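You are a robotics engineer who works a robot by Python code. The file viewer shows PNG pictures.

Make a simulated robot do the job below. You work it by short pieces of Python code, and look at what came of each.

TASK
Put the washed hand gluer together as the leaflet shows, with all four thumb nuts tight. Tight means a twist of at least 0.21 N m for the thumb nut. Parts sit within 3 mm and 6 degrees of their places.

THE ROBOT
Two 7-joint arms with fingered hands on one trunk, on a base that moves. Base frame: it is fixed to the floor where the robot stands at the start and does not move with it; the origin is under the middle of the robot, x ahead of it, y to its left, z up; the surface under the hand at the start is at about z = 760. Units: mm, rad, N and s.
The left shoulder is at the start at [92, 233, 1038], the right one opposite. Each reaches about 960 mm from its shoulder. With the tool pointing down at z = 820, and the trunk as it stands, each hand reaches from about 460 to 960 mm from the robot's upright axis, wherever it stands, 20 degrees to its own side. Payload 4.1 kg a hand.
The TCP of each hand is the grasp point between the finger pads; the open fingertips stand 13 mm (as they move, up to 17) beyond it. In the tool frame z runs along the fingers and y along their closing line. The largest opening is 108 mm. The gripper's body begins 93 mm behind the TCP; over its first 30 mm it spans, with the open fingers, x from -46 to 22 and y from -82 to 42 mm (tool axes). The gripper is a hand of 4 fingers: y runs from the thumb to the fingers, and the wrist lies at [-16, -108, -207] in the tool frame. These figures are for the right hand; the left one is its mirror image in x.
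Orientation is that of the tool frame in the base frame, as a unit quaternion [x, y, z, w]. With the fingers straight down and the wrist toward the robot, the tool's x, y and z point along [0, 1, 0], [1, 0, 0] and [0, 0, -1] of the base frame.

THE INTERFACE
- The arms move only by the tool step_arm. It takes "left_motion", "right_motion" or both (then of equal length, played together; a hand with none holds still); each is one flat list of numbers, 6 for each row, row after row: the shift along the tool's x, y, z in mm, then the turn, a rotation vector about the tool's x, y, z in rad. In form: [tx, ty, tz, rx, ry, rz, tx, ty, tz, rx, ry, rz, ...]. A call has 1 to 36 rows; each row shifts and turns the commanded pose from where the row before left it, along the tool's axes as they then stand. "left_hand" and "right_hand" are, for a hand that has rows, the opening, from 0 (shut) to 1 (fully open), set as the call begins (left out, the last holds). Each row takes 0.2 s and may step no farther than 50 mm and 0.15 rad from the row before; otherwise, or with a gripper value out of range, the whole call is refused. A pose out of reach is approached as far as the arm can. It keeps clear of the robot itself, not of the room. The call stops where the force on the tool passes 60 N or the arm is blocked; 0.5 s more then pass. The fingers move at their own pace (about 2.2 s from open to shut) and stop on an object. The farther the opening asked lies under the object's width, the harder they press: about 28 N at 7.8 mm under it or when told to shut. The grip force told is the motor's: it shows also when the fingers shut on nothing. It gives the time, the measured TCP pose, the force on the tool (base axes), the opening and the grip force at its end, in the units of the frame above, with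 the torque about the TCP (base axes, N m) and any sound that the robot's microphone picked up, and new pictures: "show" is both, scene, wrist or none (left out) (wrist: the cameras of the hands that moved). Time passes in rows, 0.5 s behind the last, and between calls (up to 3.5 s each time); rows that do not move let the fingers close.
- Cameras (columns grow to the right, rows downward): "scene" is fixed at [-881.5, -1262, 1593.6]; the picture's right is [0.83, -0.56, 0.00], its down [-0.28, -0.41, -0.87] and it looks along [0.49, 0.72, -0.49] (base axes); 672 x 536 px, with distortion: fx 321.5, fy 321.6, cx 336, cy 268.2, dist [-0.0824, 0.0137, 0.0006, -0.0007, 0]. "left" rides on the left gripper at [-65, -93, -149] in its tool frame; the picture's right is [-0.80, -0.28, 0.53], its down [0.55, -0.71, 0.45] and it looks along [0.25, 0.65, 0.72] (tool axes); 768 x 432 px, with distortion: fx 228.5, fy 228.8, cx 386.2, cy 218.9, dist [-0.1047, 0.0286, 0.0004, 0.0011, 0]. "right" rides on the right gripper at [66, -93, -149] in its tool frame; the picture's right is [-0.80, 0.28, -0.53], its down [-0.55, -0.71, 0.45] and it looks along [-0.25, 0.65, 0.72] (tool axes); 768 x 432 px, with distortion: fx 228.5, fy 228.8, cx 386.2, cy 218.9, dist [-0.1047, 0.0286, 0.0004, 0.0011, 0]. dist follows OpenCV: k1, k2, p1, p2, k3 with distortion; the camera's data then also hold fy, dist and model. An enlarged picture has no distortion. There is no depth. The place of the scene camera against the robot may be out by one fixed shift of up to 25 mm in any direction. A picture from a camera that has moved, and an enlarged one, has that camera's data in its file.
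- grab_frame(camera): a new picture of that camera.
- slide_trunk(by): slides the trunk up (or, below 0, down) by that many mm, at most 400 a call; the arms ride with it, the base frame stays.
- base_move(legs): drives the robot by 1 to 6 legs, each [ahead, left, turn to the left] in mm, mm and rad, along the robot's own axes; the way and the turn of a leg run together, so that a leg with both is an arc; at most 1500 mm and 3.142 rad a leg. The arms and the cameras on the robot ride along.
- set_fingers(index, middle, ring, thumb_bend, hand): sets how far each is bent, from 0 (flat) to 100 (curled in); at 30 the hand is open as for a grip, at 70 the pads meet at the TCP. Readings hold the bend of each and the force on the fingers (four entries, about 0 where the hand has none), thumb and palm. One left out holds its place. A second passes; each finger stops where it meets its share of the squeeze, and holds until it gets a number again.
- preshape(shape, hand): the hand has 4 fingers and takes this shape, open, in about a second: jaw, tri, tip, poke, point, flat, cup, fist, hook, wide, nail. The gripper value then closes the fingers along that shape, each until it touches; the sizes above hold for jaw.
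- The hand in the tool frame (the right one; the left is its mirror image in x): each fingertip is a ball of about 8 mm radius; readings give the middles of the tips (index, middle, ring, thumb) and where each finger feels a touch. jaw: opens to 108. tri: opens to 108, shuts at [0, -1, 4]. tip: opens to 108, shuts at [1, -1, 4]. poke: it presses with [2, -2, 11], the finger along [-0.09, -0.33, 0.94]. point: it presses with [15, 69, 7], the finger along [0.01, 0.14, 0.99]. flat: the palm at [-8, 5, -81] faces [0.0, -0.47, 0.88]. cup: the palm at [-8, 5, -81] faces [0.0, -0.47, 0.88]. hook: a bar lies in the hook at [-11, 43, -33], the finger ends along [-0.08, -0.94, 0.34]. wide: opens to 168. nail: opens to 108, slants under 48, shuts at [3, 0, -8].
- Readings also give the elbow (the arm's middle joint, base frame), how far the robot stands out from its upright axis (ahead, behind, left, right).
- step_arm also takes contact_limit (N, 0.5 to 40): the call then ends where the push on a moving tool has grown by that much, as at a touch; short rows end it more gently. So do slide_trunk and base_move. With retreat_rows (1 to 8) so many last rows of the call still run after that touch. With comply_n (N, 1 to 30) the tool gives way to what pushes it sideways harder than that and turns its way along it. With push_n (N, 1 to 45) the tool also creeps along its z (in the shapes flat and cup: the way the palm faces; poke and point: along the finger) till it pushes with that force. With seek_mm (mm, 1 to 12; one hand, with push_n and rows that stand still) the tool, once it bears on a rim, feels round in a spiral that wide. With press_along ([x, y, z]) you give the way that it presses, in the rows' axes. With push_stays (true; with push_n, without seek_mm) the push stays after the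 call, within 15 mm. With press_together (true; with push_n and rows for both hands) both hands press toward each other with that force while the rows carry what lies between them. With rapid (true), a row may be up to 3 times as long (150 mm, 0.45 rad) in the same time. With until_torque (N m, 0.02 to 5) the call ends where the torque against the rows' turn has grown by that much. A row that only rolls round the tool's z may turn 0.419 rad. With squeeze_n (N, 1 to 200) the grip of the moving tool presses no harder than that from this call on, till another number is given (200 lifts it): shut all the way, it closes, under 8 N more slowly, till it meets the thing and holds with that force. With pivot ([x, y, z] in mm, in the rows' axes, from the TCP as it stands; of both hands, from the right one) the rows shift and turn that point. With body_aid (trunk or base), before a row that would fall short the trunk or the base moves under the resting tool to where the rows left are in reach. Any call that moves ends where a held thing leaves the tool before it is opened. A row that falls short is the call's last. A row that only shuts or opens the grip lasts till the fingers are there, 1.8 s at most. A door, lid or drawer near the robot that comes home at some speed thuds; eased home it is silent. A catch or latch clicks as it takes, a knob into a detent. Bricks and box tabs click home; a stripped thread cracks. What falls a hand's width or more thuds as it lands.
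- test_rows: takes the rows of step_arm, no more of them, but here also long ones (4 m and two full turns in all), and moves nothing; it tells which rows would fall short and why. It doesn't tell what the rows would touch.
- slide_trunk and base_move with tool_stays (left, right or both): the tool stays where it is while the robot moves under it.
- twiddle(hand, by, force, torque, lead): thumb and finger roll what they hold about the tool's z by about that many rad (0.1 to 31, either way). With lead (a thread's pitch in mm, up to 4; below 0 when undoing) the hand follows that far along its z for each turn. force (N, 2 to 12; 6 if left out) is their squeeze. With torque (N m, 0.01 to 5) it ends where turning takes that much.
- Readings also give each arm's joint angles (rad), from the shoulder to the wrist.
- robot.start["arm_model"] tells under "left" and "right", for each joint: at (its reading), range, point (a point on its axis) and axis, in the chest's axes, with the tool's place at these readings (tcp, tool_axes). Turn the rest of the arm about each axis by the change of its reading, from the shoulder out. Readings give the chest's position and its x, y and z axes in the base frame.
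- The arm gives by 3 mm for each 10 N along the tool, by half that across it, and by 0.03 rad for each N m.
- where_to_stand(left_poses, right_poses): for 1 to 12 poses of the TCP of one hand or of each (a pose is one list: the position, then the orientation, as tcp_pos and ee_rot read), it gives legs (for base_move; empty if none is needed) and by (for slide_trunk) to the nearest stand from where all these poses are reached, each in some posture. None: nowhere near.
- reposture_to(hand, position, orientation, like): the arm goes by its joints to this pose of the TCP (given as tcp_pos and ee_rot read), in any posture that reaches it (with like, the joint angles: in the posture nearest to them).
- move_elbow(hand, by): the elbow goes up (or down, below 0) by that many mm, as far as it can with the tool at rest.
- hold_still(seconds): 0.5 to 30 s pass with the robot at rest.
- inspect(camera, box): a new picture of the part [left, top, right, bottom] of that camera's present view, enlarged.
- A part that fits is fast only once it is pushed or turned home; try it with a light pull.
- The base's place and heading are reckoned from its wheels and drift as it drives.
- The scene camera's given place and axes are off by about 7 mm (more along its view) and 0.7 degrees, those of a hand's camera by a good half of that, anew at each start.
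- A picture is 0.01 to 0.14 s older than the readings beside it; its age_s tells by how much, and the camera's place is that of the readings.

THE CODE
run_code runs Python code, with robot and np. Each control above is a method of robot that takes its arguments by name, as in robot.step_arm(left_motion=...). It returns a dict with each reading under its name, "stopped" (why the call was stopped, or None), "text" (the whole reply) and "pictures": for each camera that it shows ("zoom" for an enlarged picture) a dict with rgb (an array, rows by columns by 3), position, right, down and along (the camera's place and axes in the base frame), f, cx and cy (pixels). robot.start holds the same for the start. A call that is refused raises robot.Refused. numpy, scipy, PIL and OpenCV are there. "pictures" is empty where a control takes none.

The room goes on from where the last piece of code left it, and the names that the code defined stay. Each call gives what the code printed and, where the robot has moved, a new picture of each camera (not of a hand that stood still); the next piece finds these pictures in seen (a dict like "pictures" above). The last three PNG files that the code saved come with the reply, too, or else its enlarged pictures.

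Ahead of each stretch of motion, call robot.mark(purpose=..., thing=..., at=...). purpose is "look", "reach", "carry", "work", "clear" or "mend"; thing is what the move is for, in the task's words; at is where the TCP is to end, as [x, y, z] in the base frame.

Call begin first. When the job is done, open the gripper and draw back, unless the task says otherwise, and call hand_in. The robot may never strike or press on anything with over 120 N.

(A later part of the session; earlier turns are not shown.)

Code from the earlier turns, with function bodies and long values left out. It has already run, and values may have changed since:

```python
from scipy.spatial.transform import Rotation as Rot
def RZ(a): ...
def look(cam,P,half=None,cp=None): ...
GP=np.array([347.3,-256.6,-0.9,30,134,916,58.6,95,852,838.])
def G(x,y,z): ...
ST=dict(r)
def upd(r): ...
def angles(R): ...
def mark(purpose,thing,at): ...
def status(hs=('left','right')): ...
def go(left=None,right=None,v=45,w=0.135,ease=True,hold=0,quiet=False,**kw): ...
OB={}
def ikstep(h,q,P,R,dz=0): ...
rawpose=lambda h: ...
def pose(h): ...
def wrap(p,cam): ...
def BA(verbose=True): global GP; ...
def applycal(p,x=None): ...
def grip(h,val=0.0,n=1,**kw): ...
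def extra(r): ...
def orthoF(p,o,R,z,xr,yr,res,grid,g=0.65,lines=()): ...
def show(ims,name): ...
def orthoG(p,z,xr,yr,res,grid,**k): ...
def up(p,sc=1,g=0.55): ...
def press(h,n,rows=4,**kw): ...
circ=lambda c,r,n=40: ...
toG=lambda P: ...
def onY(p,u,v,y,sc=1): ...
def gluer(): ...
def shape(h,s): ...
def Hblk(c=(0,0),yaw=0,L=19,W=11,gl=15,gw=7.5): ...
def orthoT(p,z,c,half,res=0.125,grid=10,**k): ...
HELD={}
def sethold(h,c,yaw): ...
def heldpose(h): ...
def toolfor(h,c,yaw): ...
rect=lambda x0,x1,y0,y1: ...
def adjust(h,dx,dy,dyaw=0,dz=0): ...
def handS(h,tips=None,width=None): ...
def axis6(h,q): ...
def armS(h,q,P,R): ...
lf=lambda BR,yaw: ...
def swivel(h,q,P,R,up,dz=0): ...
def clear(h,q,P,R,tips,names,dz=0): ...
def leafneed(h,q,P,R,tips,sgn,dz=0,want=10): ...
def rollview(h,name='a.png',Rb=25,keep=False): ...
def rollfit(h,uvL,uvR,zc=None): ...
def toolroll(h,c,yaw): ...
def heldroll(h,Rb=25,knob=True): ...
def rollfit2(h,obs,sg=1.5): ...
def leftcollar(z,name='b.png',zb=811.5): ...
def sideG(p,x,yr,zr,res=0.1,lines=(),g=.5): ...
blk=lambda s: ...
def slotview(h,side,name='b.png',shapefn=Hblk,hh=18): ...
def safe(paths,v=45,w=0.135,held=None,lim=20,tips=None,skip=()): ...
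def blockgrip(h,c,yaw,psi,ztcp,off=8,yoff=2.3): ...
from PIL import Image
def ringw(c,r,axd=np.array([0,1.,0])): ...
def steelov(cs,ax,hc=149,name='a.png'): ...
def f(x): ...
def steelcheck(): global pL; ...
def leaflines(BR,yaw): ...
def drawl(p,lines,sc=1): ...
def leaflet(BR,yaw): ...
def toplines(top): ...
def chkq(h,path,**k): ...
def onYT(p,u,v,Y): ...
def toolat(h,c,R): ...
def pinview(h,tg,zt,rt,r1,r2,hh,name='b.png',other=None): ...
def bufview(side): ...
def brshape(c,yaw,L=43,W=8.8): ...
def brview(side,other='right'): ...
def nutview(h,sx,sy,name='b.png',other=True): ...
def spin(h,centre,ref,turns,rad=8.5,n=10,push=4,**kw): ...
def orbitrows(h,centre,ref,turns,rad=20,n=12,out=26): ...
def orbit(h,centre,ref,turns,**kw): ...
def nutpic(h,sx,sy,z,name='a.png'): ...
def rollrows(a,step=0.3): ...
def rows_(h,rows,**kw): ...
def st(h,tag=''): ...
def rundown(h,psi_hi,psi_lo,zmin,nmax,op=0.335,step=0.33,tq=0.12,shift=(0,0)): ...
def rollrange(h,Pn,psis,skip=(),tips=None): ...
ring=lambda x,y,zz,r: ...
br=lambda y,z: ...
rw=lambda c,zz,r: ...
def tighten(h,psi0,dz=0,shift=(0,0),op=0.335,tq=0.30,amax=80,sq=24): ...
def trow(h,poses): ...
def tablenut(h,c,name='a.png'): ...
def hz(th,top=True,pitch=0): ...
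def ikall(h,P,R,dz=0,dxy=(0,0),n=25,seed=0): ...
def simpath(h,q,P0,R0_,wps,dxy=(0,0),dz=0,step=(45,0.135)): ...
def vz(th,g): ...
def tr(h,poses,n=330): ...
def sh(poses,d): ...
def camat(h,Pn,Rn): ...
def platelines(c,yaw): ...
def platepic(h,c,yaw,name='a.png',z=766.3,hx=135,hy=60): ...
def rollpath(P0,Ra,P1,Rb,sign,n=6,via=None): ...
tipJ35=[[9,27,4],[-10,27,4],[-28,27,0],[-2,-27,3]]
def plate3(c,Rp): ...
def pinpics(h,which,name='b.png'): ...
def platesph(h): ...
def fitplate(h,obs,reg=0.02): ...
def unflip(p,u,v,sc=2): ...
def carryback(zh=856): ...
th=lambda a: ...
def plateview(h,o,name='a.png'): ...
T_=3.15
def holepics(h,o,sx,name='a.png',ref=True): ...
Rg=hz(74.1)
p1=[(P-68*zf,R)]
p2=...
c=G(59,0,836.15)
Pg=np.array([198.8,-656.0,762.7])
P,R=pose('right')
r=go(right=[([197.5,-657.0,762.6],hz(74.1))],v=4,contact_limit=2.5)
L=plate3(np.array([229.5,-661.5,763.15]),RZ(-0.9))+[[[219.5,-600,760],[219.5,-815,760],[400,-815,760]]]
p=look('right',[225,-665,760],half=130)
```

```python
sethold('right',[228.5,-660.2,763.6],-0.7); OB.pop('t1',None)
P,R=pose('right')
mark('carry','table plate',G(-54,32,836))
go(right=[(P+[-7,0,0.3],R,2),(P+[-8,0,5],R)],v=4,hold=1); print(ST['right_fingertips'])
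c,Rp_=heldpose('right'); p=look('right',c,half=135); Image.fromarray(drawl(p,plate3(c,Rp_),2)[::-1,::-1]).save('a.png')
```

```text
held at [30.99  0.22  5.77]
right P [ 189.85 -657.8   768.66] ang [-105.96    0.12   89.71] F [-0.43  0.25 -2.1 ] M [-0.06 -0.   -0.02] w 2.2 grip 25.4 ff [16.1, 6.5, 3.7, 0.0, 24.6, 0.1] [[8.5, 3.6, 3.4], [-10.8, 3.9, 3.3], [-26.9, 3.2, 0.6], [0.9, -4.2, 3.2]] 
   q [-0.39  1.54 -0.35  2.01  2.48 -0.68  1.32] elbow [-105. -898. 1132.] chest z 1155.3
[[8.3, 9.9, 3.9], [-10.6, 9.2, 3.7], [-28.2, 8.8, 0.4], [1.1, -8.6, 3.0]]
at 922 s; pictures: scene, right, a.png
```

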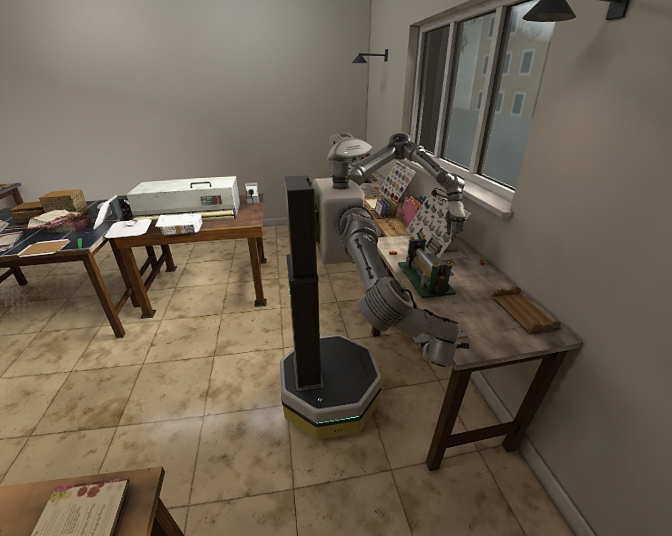

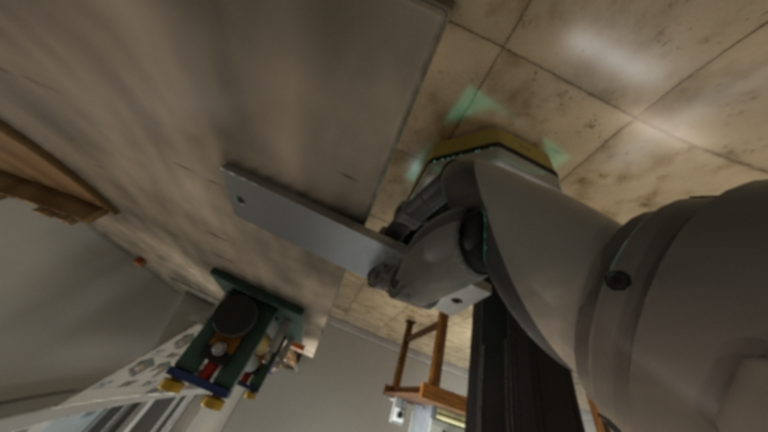

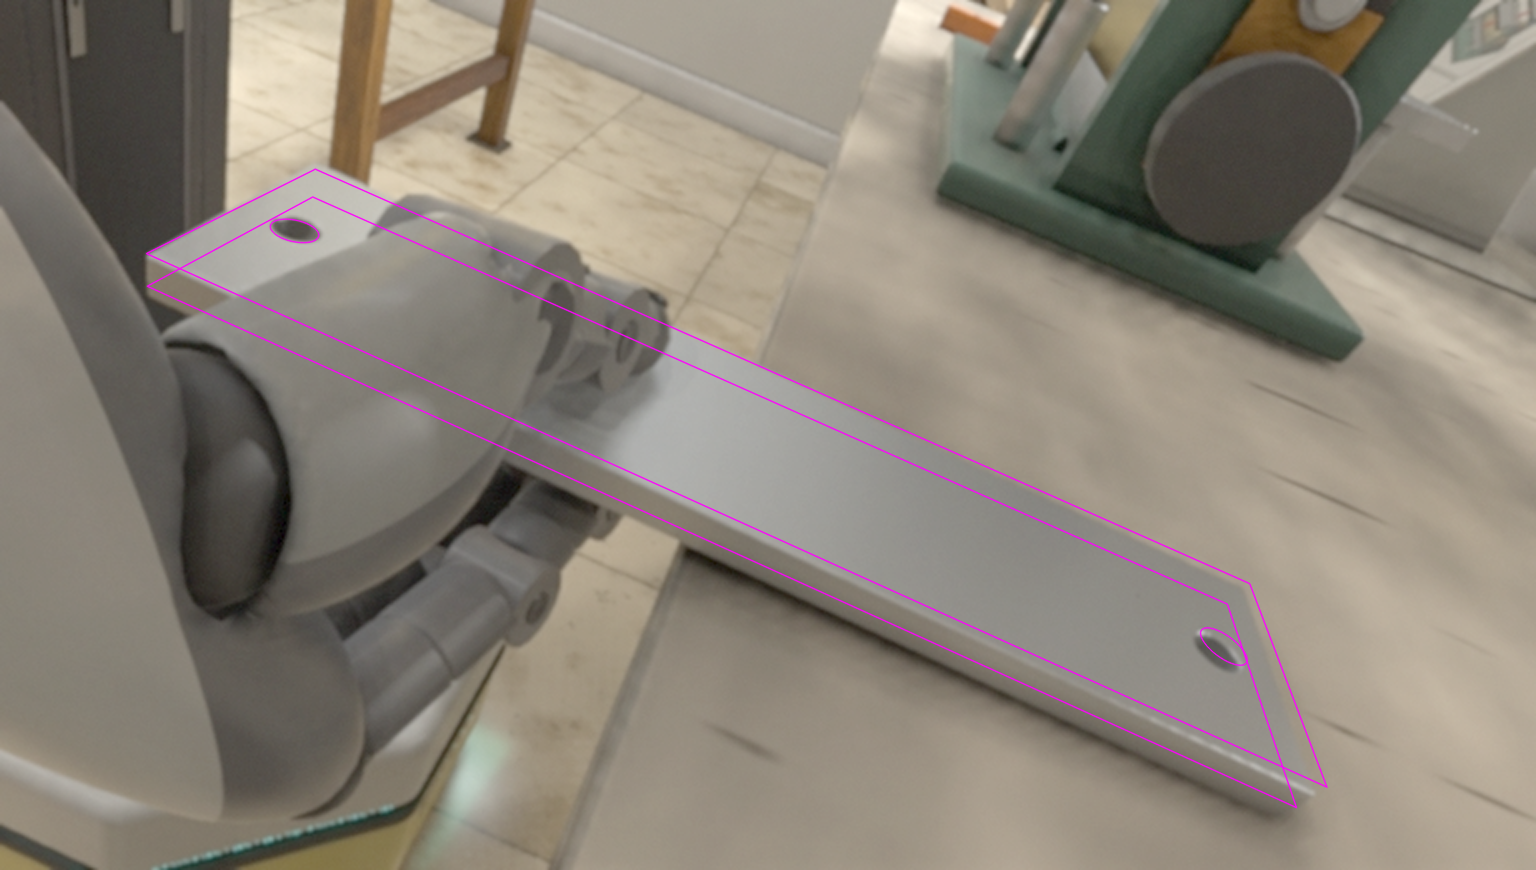

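```python
r=upd(robot.slide_trunk(by=230,tool_stays='left')); print(r['stopped']); extra(r); status(['left','right']); print(ST['right_fingertips'])
c,Rp_=heldpose('right'); p=look('right',c,half=135); Image.fromarray(drawl(p,plate3(c,Rp_),2)[::-1,::-1]).save('a.png')
pinpics('left',[(-1,1),(-1,-1)])
```

```text
None
left P [ 413.71 -302.06 1009.12] ang [-100.     -0.07    0.18] F [-0.28  0.42  0.3 ] M [ 0.03  0.   -0.01] w 41.1 grip 0.1 ff [0.1, 0.0, 0.0, 0.0, 0.1, 0.1]  
   q [ 1.62  0.61 -1.92  1.77  2.12 -0.36 -0.75] elbow [ 323.   37. 1437.] chest z 1383.7
right P [ 190.13 -658.21  998.98] ang [-105.91   -0.08   89.8 ] F [ 0.06 -0.41 -2.7 ] M [-0.02  0.1  -0.02] w 2.4 grip 26.1 ff [17.1, 6.0, 3.2, 0.1, 24.0, 0.1] [[9.4, 4.7, 4.4], [-9.8, 4.5, 3.5], [-27.4, 2.5, -0.9], [0.4, -3.1, 3.1]] 
   q [-0.4   1.55 -0.34  2.02  2.5  -0.68  1.32] elbow [-104. -899. 1363.] chest z 1383.7
[[8.9, 10.2, 5.4], [-10.6, 9.2, 3.7], [-26.8, 8.1, 0.1], [0.5, -9.4, 1.7]]
at 926 s; pictures: scene, right, a.png, b.png
```

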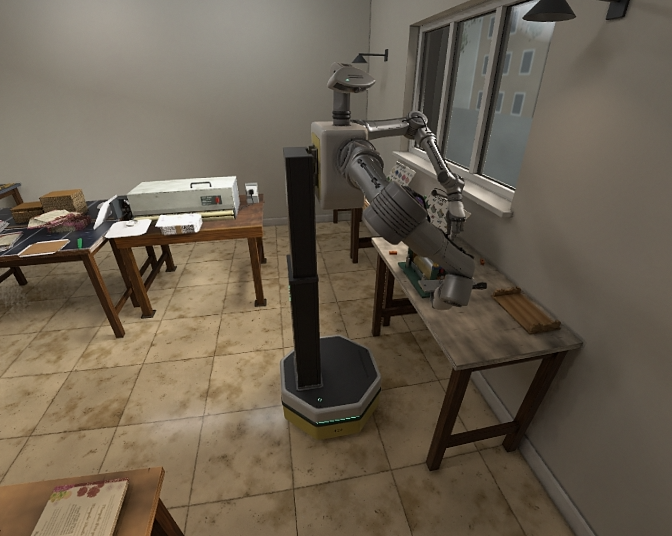

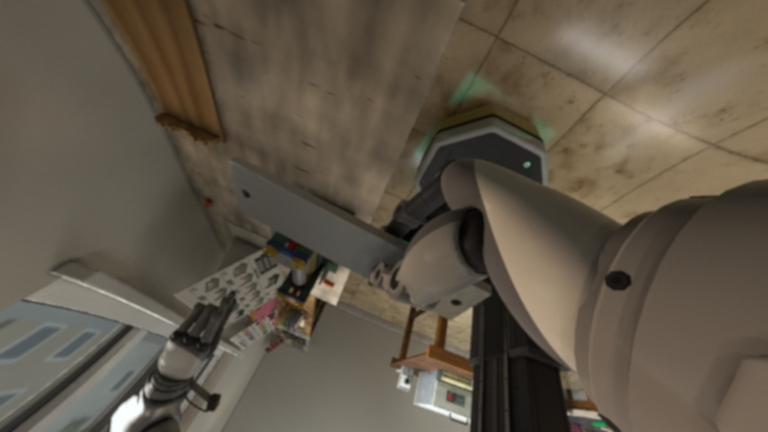

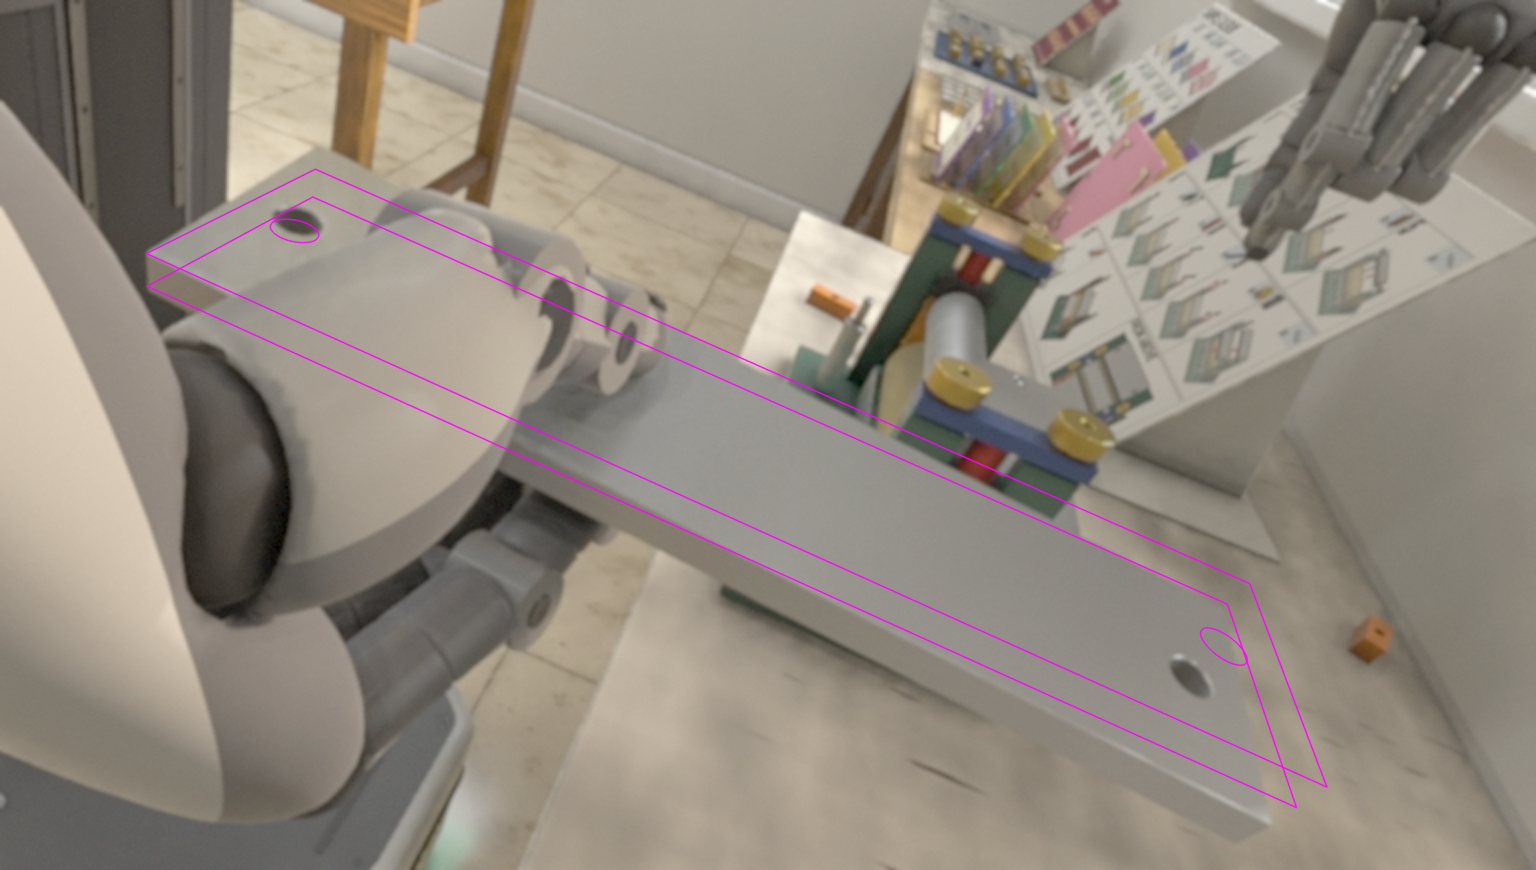

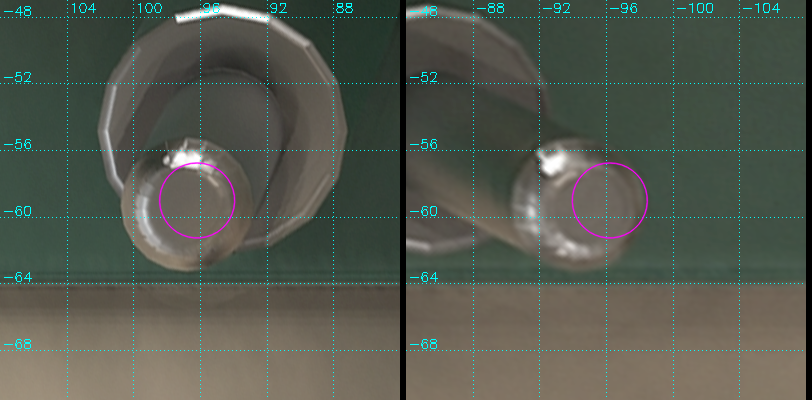

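```python
fitplate('right',[(p,(-96.2,0,T_),unflip(p,298,222)),(p,(96.2,0,T_),unflip(p,1191,676)),(p,(-108,27.75,T_),unflip(p,316,147)),(p,(-108,-27.75,T_),unflip(p,147,252)),(p,(108,-27.75,T_),unflip(p,1272,821)),(p,(108,-27.75,-T_),unflip(p,1240,842)),(p,(108,27.75,T_),unflip(p,1212,602))],reg=0.01)
print(HELD['right'])
pinpics('left',[(1,1),(1,-1)],'c.png')
Pt,Rt=toolfor('right',G(-59,0,866),-90+GP[2]); print(toG(Pt),angles(Rt))
P,R=pose('right'); th=lambda a:RZ(a+90-GP[2])@Rt
Ph=Pt+[-26,6,6]
path=[([195,-560,950],th(-25),60),([205,-380,905],th(-68),60),(Ph+[-25,-25,10],th(-88),20),(Ph,Rt)]
ok=safe({'right':path},v=36,w=0.11,held=platesph('right'),lim=40)
print(tr('right',[(a[0],a[1]) for a in path]+[(Pt,Rt),(Pt+[0,0,-30],Rt),(Pt+[-68,18,-30],Rt)]))
print(chkq('right',path+[(Pt,Rt,0),(Pt+[0,0,-29.8],Rt,0)],lim=20))
```

```text
resid mm [ 0.13 -0.08  0.72 -0.03  0.32  0.44 -0.11 -0.31  0.15  0.   -0.31  1.35 -0.85 -1.42] 
centre [ 223.63 -661.39  995.2 ] G [-119.48 -404.42  995.2 ] yaw/pitch/roll [1.58 5.06 4.28]
(array([33.09,  3.72,  6.13]), array([[ 0.95, -0.29,  0.11],
       [ 0.09, -0.08, -0.99],
       [ 0.3 ,  0.95, -0.05]]))
[-54.84  33.6  866.51] [162.57   6.03  87.22]
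right rows 18 ik err 0.5 end q [ 0.08 -0.09 -1.1   1.65  2.29  1.65  1.25] 
   near: {'postFR': (28.8, 16, (125, 11, 60)), 'bridgeR': (33.4, 14, (107, 9, 54)), 'nutFR': (35.3, 14, (125, 11, 60)), 'pinFR': (17.0, 17, (125, 11, 60)), 'pinFL': (17.0, 17, (-55, -5, 3)), 'postFL': (21.6, 17, (-73, -7, -2)), 'studFR': (39.1, 16, (125, 11, 60)), 'bridgeL': (31.5, 17, (-73, -7, -2)), 'studFL': (31.7, 17, (-73, -7, -2)), 'steel': (39.0, 17, (-1, -1, 20))}
every row is in reach 
right rows 16 ik err 0.1 end q [ 0.14 -0.09 -1.07  1.5   2.34  1.57  1.34]     near: {'pinFL': (13.2, 15, (-30, 30, -29)), 'glue': (12.6, 15, (-27, 8, 2)), 'steel': (19.6, 14, (-27, 8, 2)), 'gbase': (19.3, 15, (-12, 36, -32))}
at 926 s; pictures: scene, c.png
```

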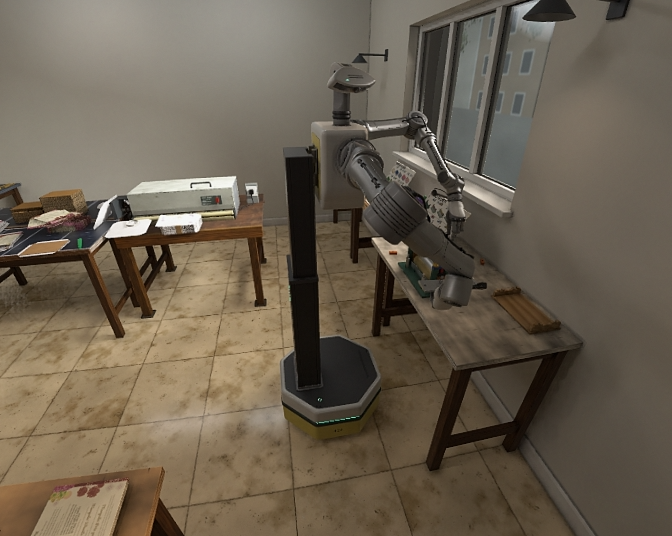

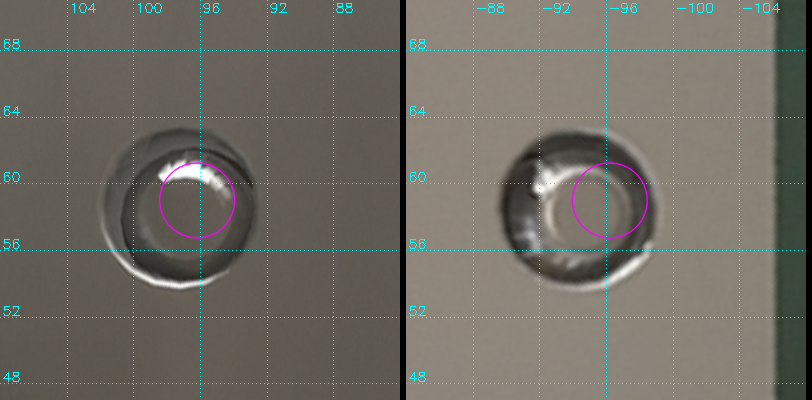

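```python
if ok:
    go(right=path,v=36,w=0.11,hold=1); print(ST['right_fingertips'])
    PV=plateview('right','left')
```

```text
right P [ 263.65 -216.67  872.96] ang [162.62   5.78  87.32] F [ 0.16  0.93 -2.3 ] M [ 0.06 -0.01  0.02] w 2.6 grip 26.2 ff [15.9, 4.5, 4.4, 0.1, 22.3, 0.1] [[12.4, 4.5, 5.6], [-9.6, 1.7, 2.9], [-26.8, -0.8, -0.4], [-0.1, -5.4, 2.8]] 
   q [ 0.13 -0.07 -1.15  1.64  2.34  1.69  1.31] elbow [  -9. -459. 1012.] chest z 1386.8
[[11.5, 10.1, 4.8], [-10.9, 7.8, 3.1], [-28.6, 4.4, -0.8], [0.9, -9.7, 2.9]]
plate [-85.6   6.9 872.3] [-90.2    0.21   0.17]
right [(435, 768, 3), (435, 768, 3)]
left [(435, 768, 3), (435, 768, 3)]
at 931 s; pictures: scene, right, a.png
```

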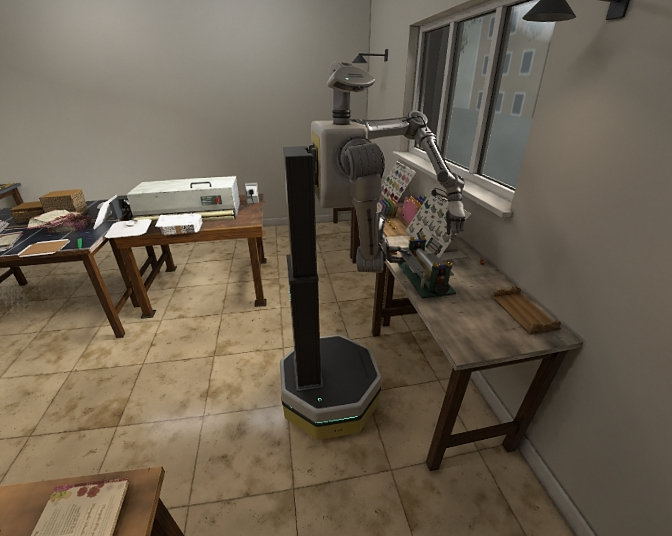

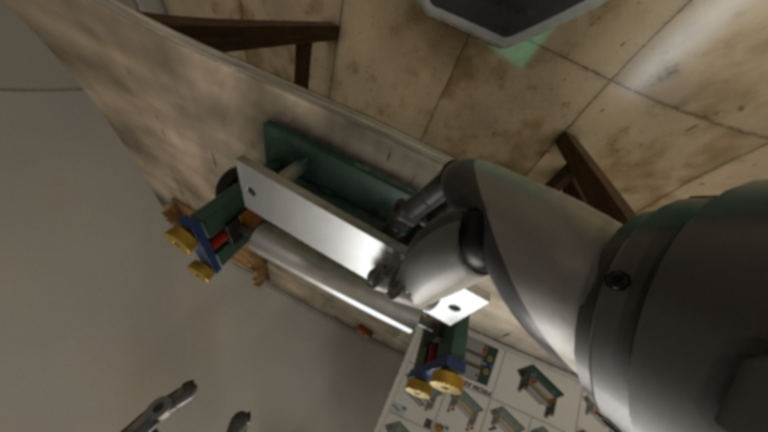

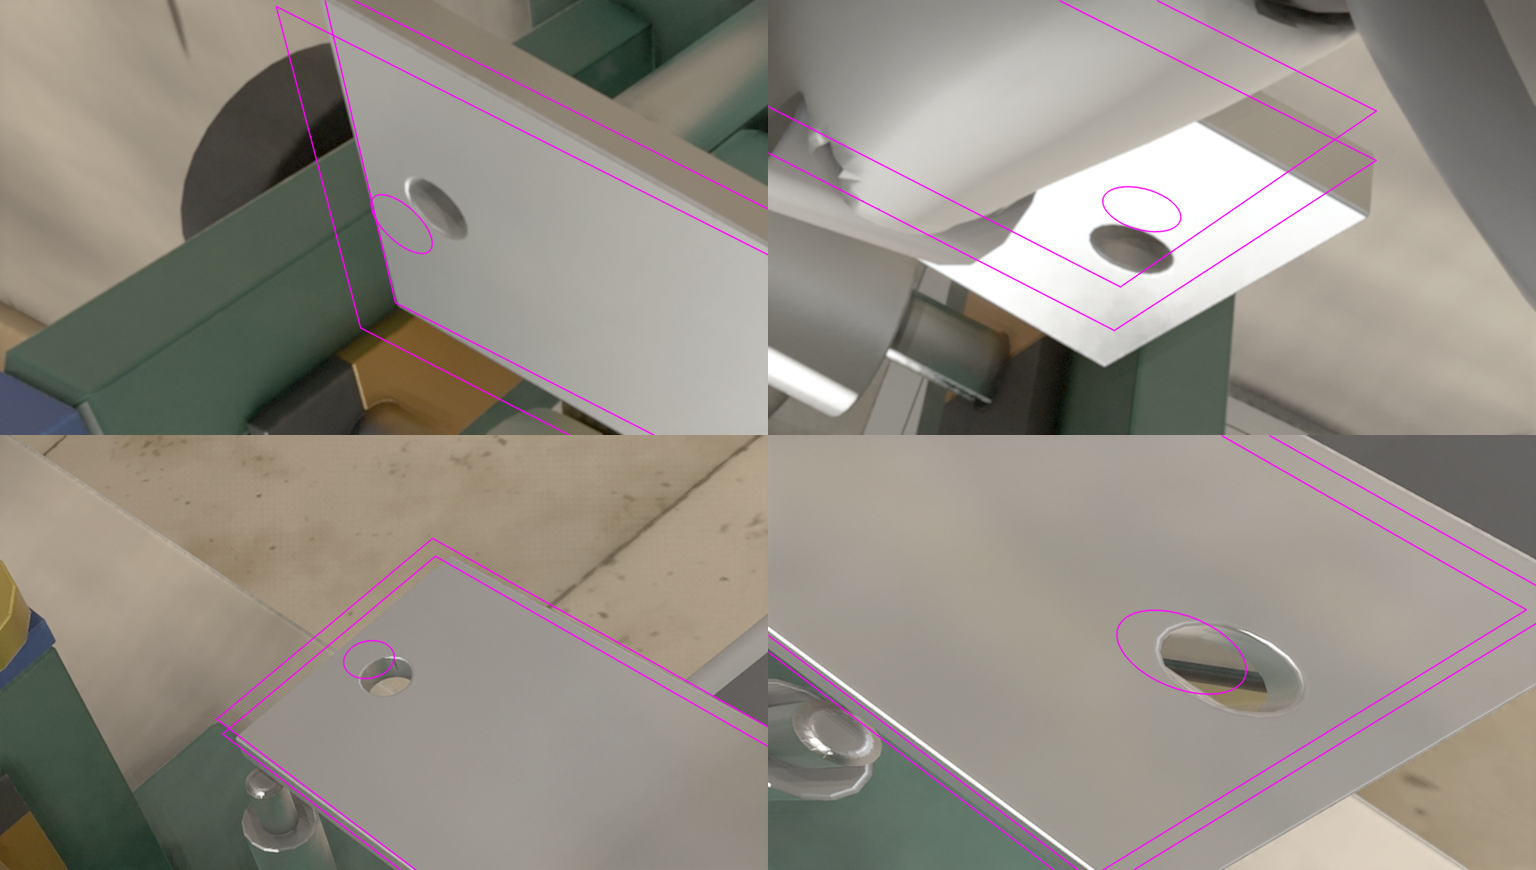

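```python
fitplate('right',[(PV['right',1],(96.2,0,T_),(436,208)),(PV['right',1],(108,27.75,T_),(396,303)),(PV['right',-1],(-96.2,0,T_),(364,249)),(PV['right',-1],(-108,27.75,T_),(337,366)),(PV['right',-1],(-108,-27.75,T_),(599,217)),
 (PV['left',1],(96.2,0,T_),(386,242)),(PV['left',1],(108,27.75,T_),(238,304)),(PV['left',1],(108,-27.75,T_),(448,122)),(PV['left',-1],(-96.2,0,T_),(463,234))],reg=0.005)
Pt,Rt=toolfor('right',G(-59.3,0.8,863),-90+GP[2]); print(toG(Pt),angles(Rt))
path=[(Pt+[-8,2,4],Rt,6),(Pt,Rt)]
if safe({'right':path},v=9,w=0.06,held=platesph('right'),lim=12):
    go(right=path,v=9,w=0.06); print(ST['right_fingertips'])
PV=plateview('right','left')
holepics('right','left',-1,'b.png'); pinpics('left',[(1,1),(1,-1)],'c.png')
```

```text
resid mm [ 1.06 -0.29  1.15  0.28  2.02  0.86  1.81  1.24  2.65  0.6  -0.62 -0.78 -1.3  -1.17  0.02 -0.82 -2.16 -0.66] 
centre [ 259.17 -248.11  872.4 ] G [-85.81   9.01 872.4 ] yaw/pitch/roll [-90.69   3.11  -0.8 ]
[-55.19  32.28 861.91] [162.82   8.53  88.99]
right rows 6 ik err 0.1 end q [ 0.1  -0.1  -1.05  1.56  2.27  1.59  1.25] 
   near: {'pinFR': (8.0, 5, (130, 18, 36)), 'pinFL': (8.1, 5, (-67, -11, -25))}
right P [ 290.45 -225.2   862.16] ang [162.82   8.98  88.76] F [-0.39 -0.38 -2.7 ] M [ 0.05 -0.01  0.  ] w 2.6 grip 26.1 ff [16.2, 4.2, 3.4, 0.0, 21.5, 0.0] [[10.6, 6.0, 6.1], [-9.2, 2.4, 2.7], [-26.0, -1.4, -1.9], [0.1, -4.4, 2.8]] 
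   q [ 0.31 -0.04 -1.23  1.54  2.5   1.77  1.42] elbow [  52. -468. 1030.] chest z 1387.1
[[10.1, 11.4, 5.2], [-10.9, 7.8, 3.1], [-26.4, 4.1, -2.0], [1.0, -8.8, 3.1]]
plate [-58.8   0.6 863.5] [-90.29  -0.37  -0.35]
right [(435, 768, 3), (435, 768, 3)]
left [(435, 768, 3), (435, 768, 3)]
hole model [-58.7  96.8 866. ]
hole model [-58.8 -95.6 867.2]
at 933 s; pictures: scene, right, a.png, b.png, c.png
```

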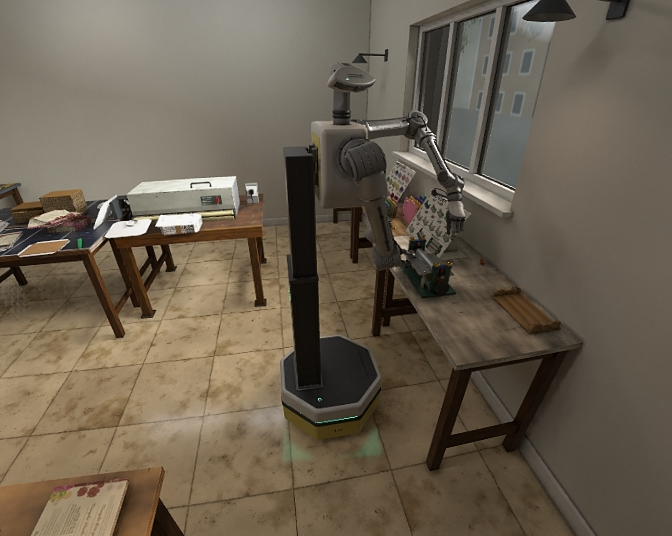

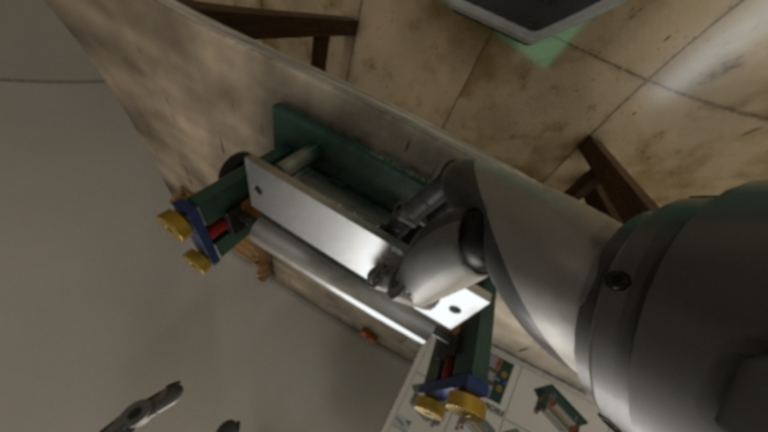

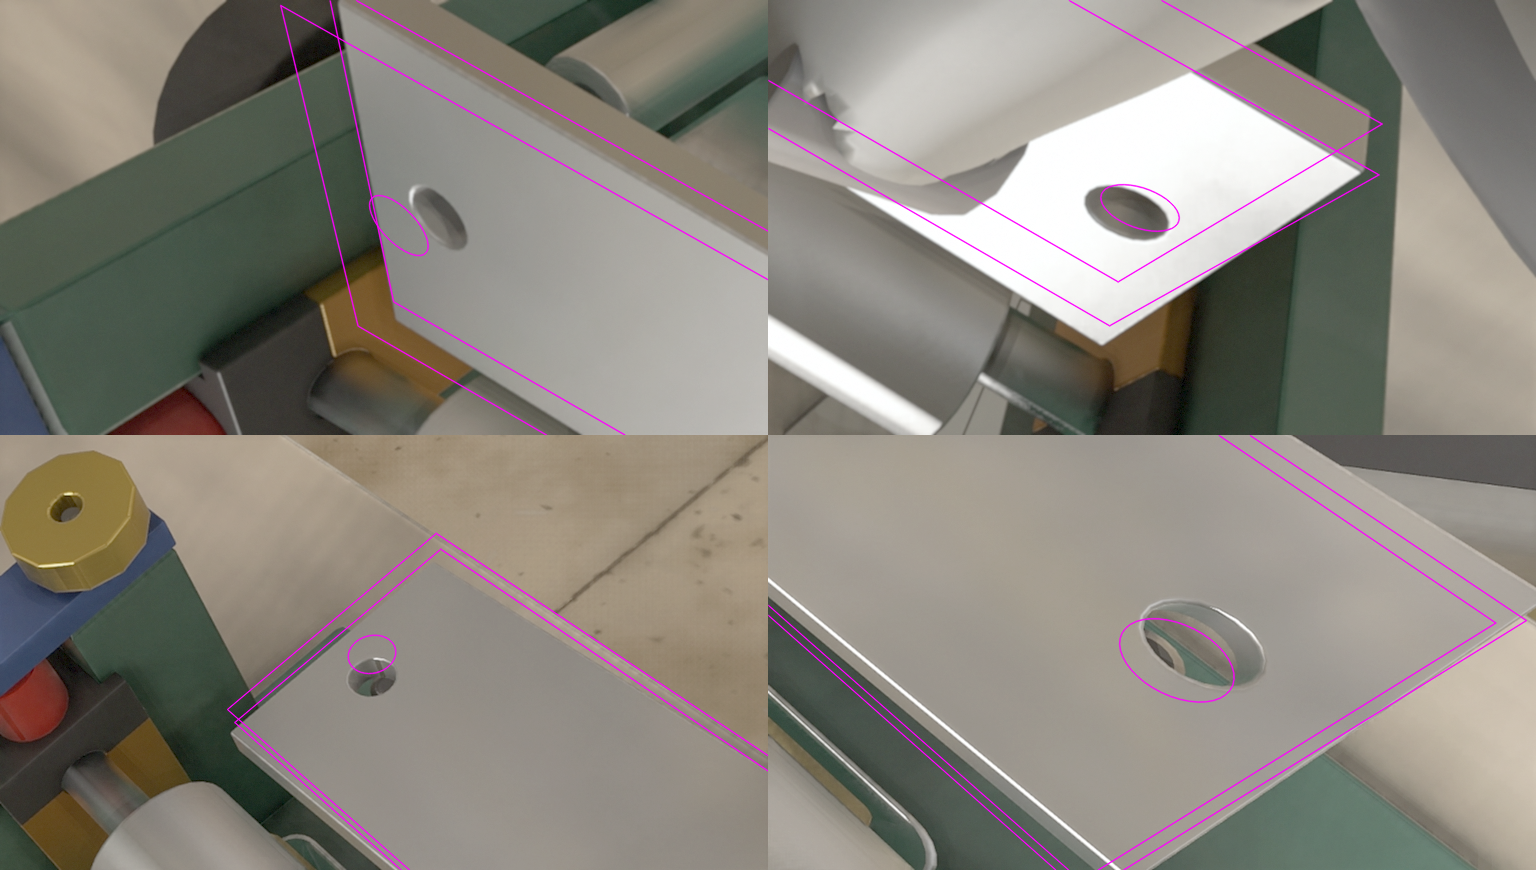

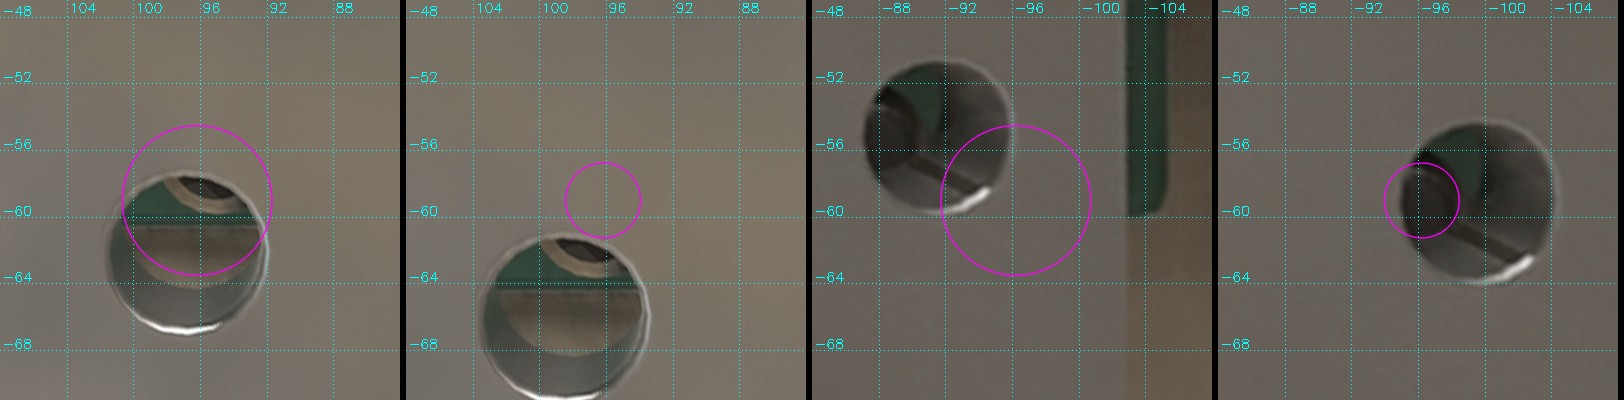

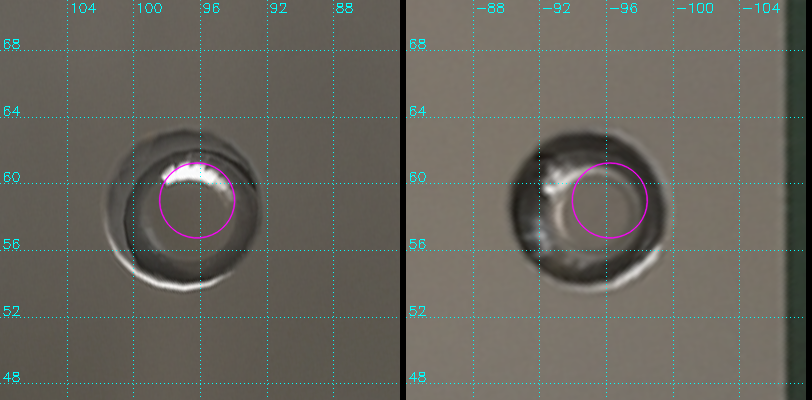

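```python
fitplate('right',[(PV['right',1],(96.2,0,T_),(438,217)),(PV['right',1],(108,27.75,T_),(396,320)),(PV['right',-1],(-96.2,0,T_),(359,212)),(PV['right',-1],(-108,27.75,T_),(333,345)),(PV['right',-1],(-108,-27.75,T_),(594,173)),
 (PV['left',1],(96.2,0,T_),(372,242)),(PV['left',1],(108,27.75,T_),(231,298)),(PV['left',1],(108,-27.75,T_),(434,128)),(PV['left',-1],(-96.2,0,T_),(435,209))],reg=0.005)
c,Rp=heldpose('right')
for a in(96.2,-96.2): print(toG(c+Rp@[a,0,-3.15]).round(1))
# right camera alone
HS=HELD['right']
fitplate('right',[(PV['right',1],(96.2,0,T_),(438,217)),(PV['right',1],(108,27.75,T_),(396,320)),(PV['right',1],(108,-27.75,T_),(340,2)),(PV['right',-1],(-96.2,0,T_),(359,212)),(PV['right',-1],(-108,27.75,T_),(333,345)),(PV['right',-1],(-108,-27.75,T_),(594,173))],reg=0.005)
c,Rp=heldpose('right')
for a in(96.2,-96.2): print(toG(c+Rp@[a,0,-3.15]).round(1))
HR=HELD['right']
# how well the right camera sees the fixed parts
p=look('right',G(-45,-96,830),half=70)
ring=lambda x,y,z,r:[G(a,b,z) for a,b in circ((x,y),r)]
Image.fromarray(drawl(p,[ring(-59,-96.2,833,7.5),ring(-59,-96.2,772,7.5),[G(-43,-128,772),G(-43,-128,897),G(-43,-142,897),G(-43,-142,772)],ring(-30,-135,920.7,13.8)],1.6)[::-1,::-1]).save('a.png')
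```

```text
resid mm [ 0.4  -1.    0.08 -0.91  1.88  0.84  1.78  1.06  2.51  0.4  -0.92 -0.3  -1.08 -0.68 -1.06 -0.57 -1.84  0.21] 
centre [ 286.37 -256.85  861.35] G [-58.57   0.41 861.35] yaw/pitch/roll [-89.02   2.41   2.27]
[-56.4 -95.6 854.2]
[-60.5  96.6 862.2]
resid mm [ 0.18  0.13  0.02  0.02 -0.14 -0.13 -0.03  0.18 -0.09 -0.05  0.07 -0.13] 
centre [ 288.5  -257.73  860.66] G [-56.44  -0.47 860.66] yaw/pitch/roll [-89.02   2.21   1.99]
[-54.2 -96.5 853.8]
[-58.4  95.8 861.2]
at 933 s; pictures: a.png
```

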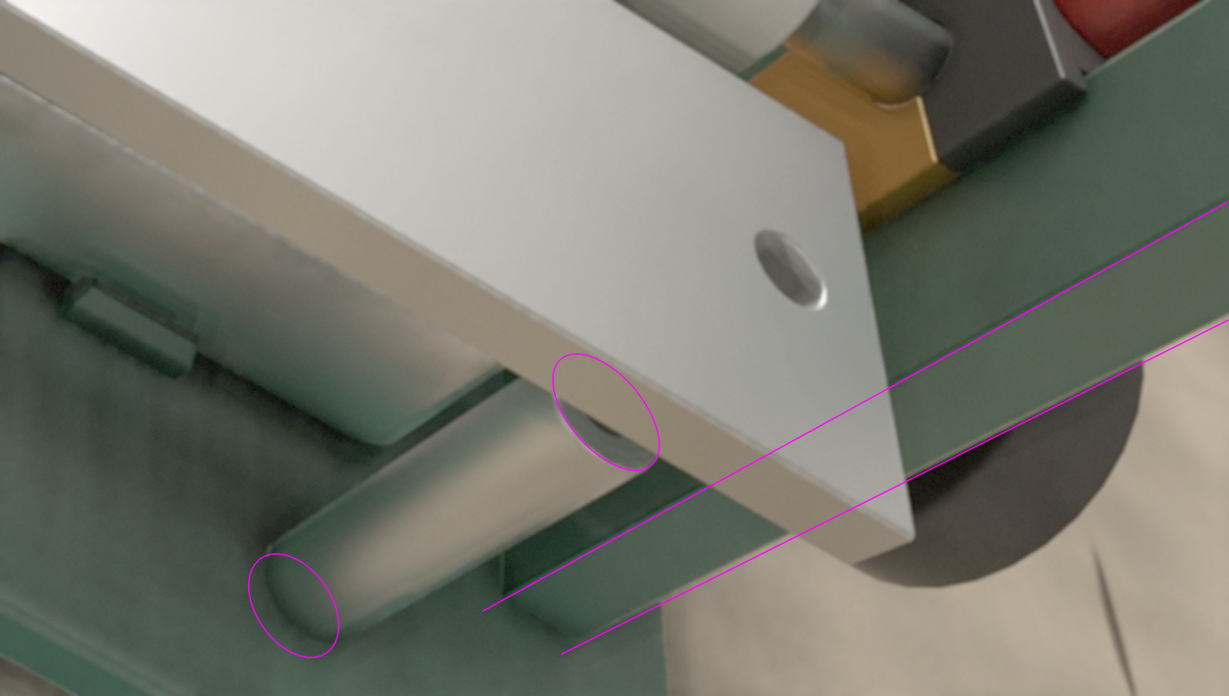

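```python
P,R=pose('right'); c=G(-59.5,0.6,860.9); Rp=Rot.from_euler('ZYX',[-88.83,2.3,2.1],degrees=True).as_matrix(); HELD['right']=(R.T@(c-P),R.T@Rp)
Pt,Rt=toolfor('right',G(-59.4,0.45,858.8),-90+GP[2]-0.1); print(toG(Pt),angles(Rt))
go(right=[(Pt,Rt)],v=3,w=0.03); print(ST['right_fingertips'])
PV=plateview('right','left')
holepics('right','left',-1,'b.png'); pinpics('left',[(1,1),(1,-1)],'c.png')
```

```text
[-53.71  31.81 858.59] [161.57  11.82  87.46]
right P [ 291.56 -225.2   858.07] ang [161.71  11.66  87.66] F [ 0.7  0.4 -2.6] M [ 0.07 -0.01  0.03] w 2.6 grip 25.7 ff [16.6, 4.3, 3.3, 0.0, 21.6, 0.1] [[10.5, 6.3, 4.9], [-8.5, 2.0, 3.3], [-26.2, -0.9, -1.6], [0.6, -4.3, 3.2]] 
   q [ 0.32 -0.07 -1.21  1.49  2.5   1.79  1.39] elbow [  54. -458. 1029.] chest z 1387.1
[[10.1, 11.4, 5.2], [-10.9, 7.8, 3.1], [-26.4, 4.1, -2.0], [1.0, -8.8, 3.1]]
plate [-59.1   0.7 858.2] [-90.18   0.1    0.23]
right [(435, 768, 3), (435, 768, 3)]
left [(435, 768, 3), (435, 768, 3)]
hole model [-59.3  96.9 861.5]
hole model [-59.  -95.5 861.2]
at 934 s; pictures: scene, right, a.png, b.png, c.png
```

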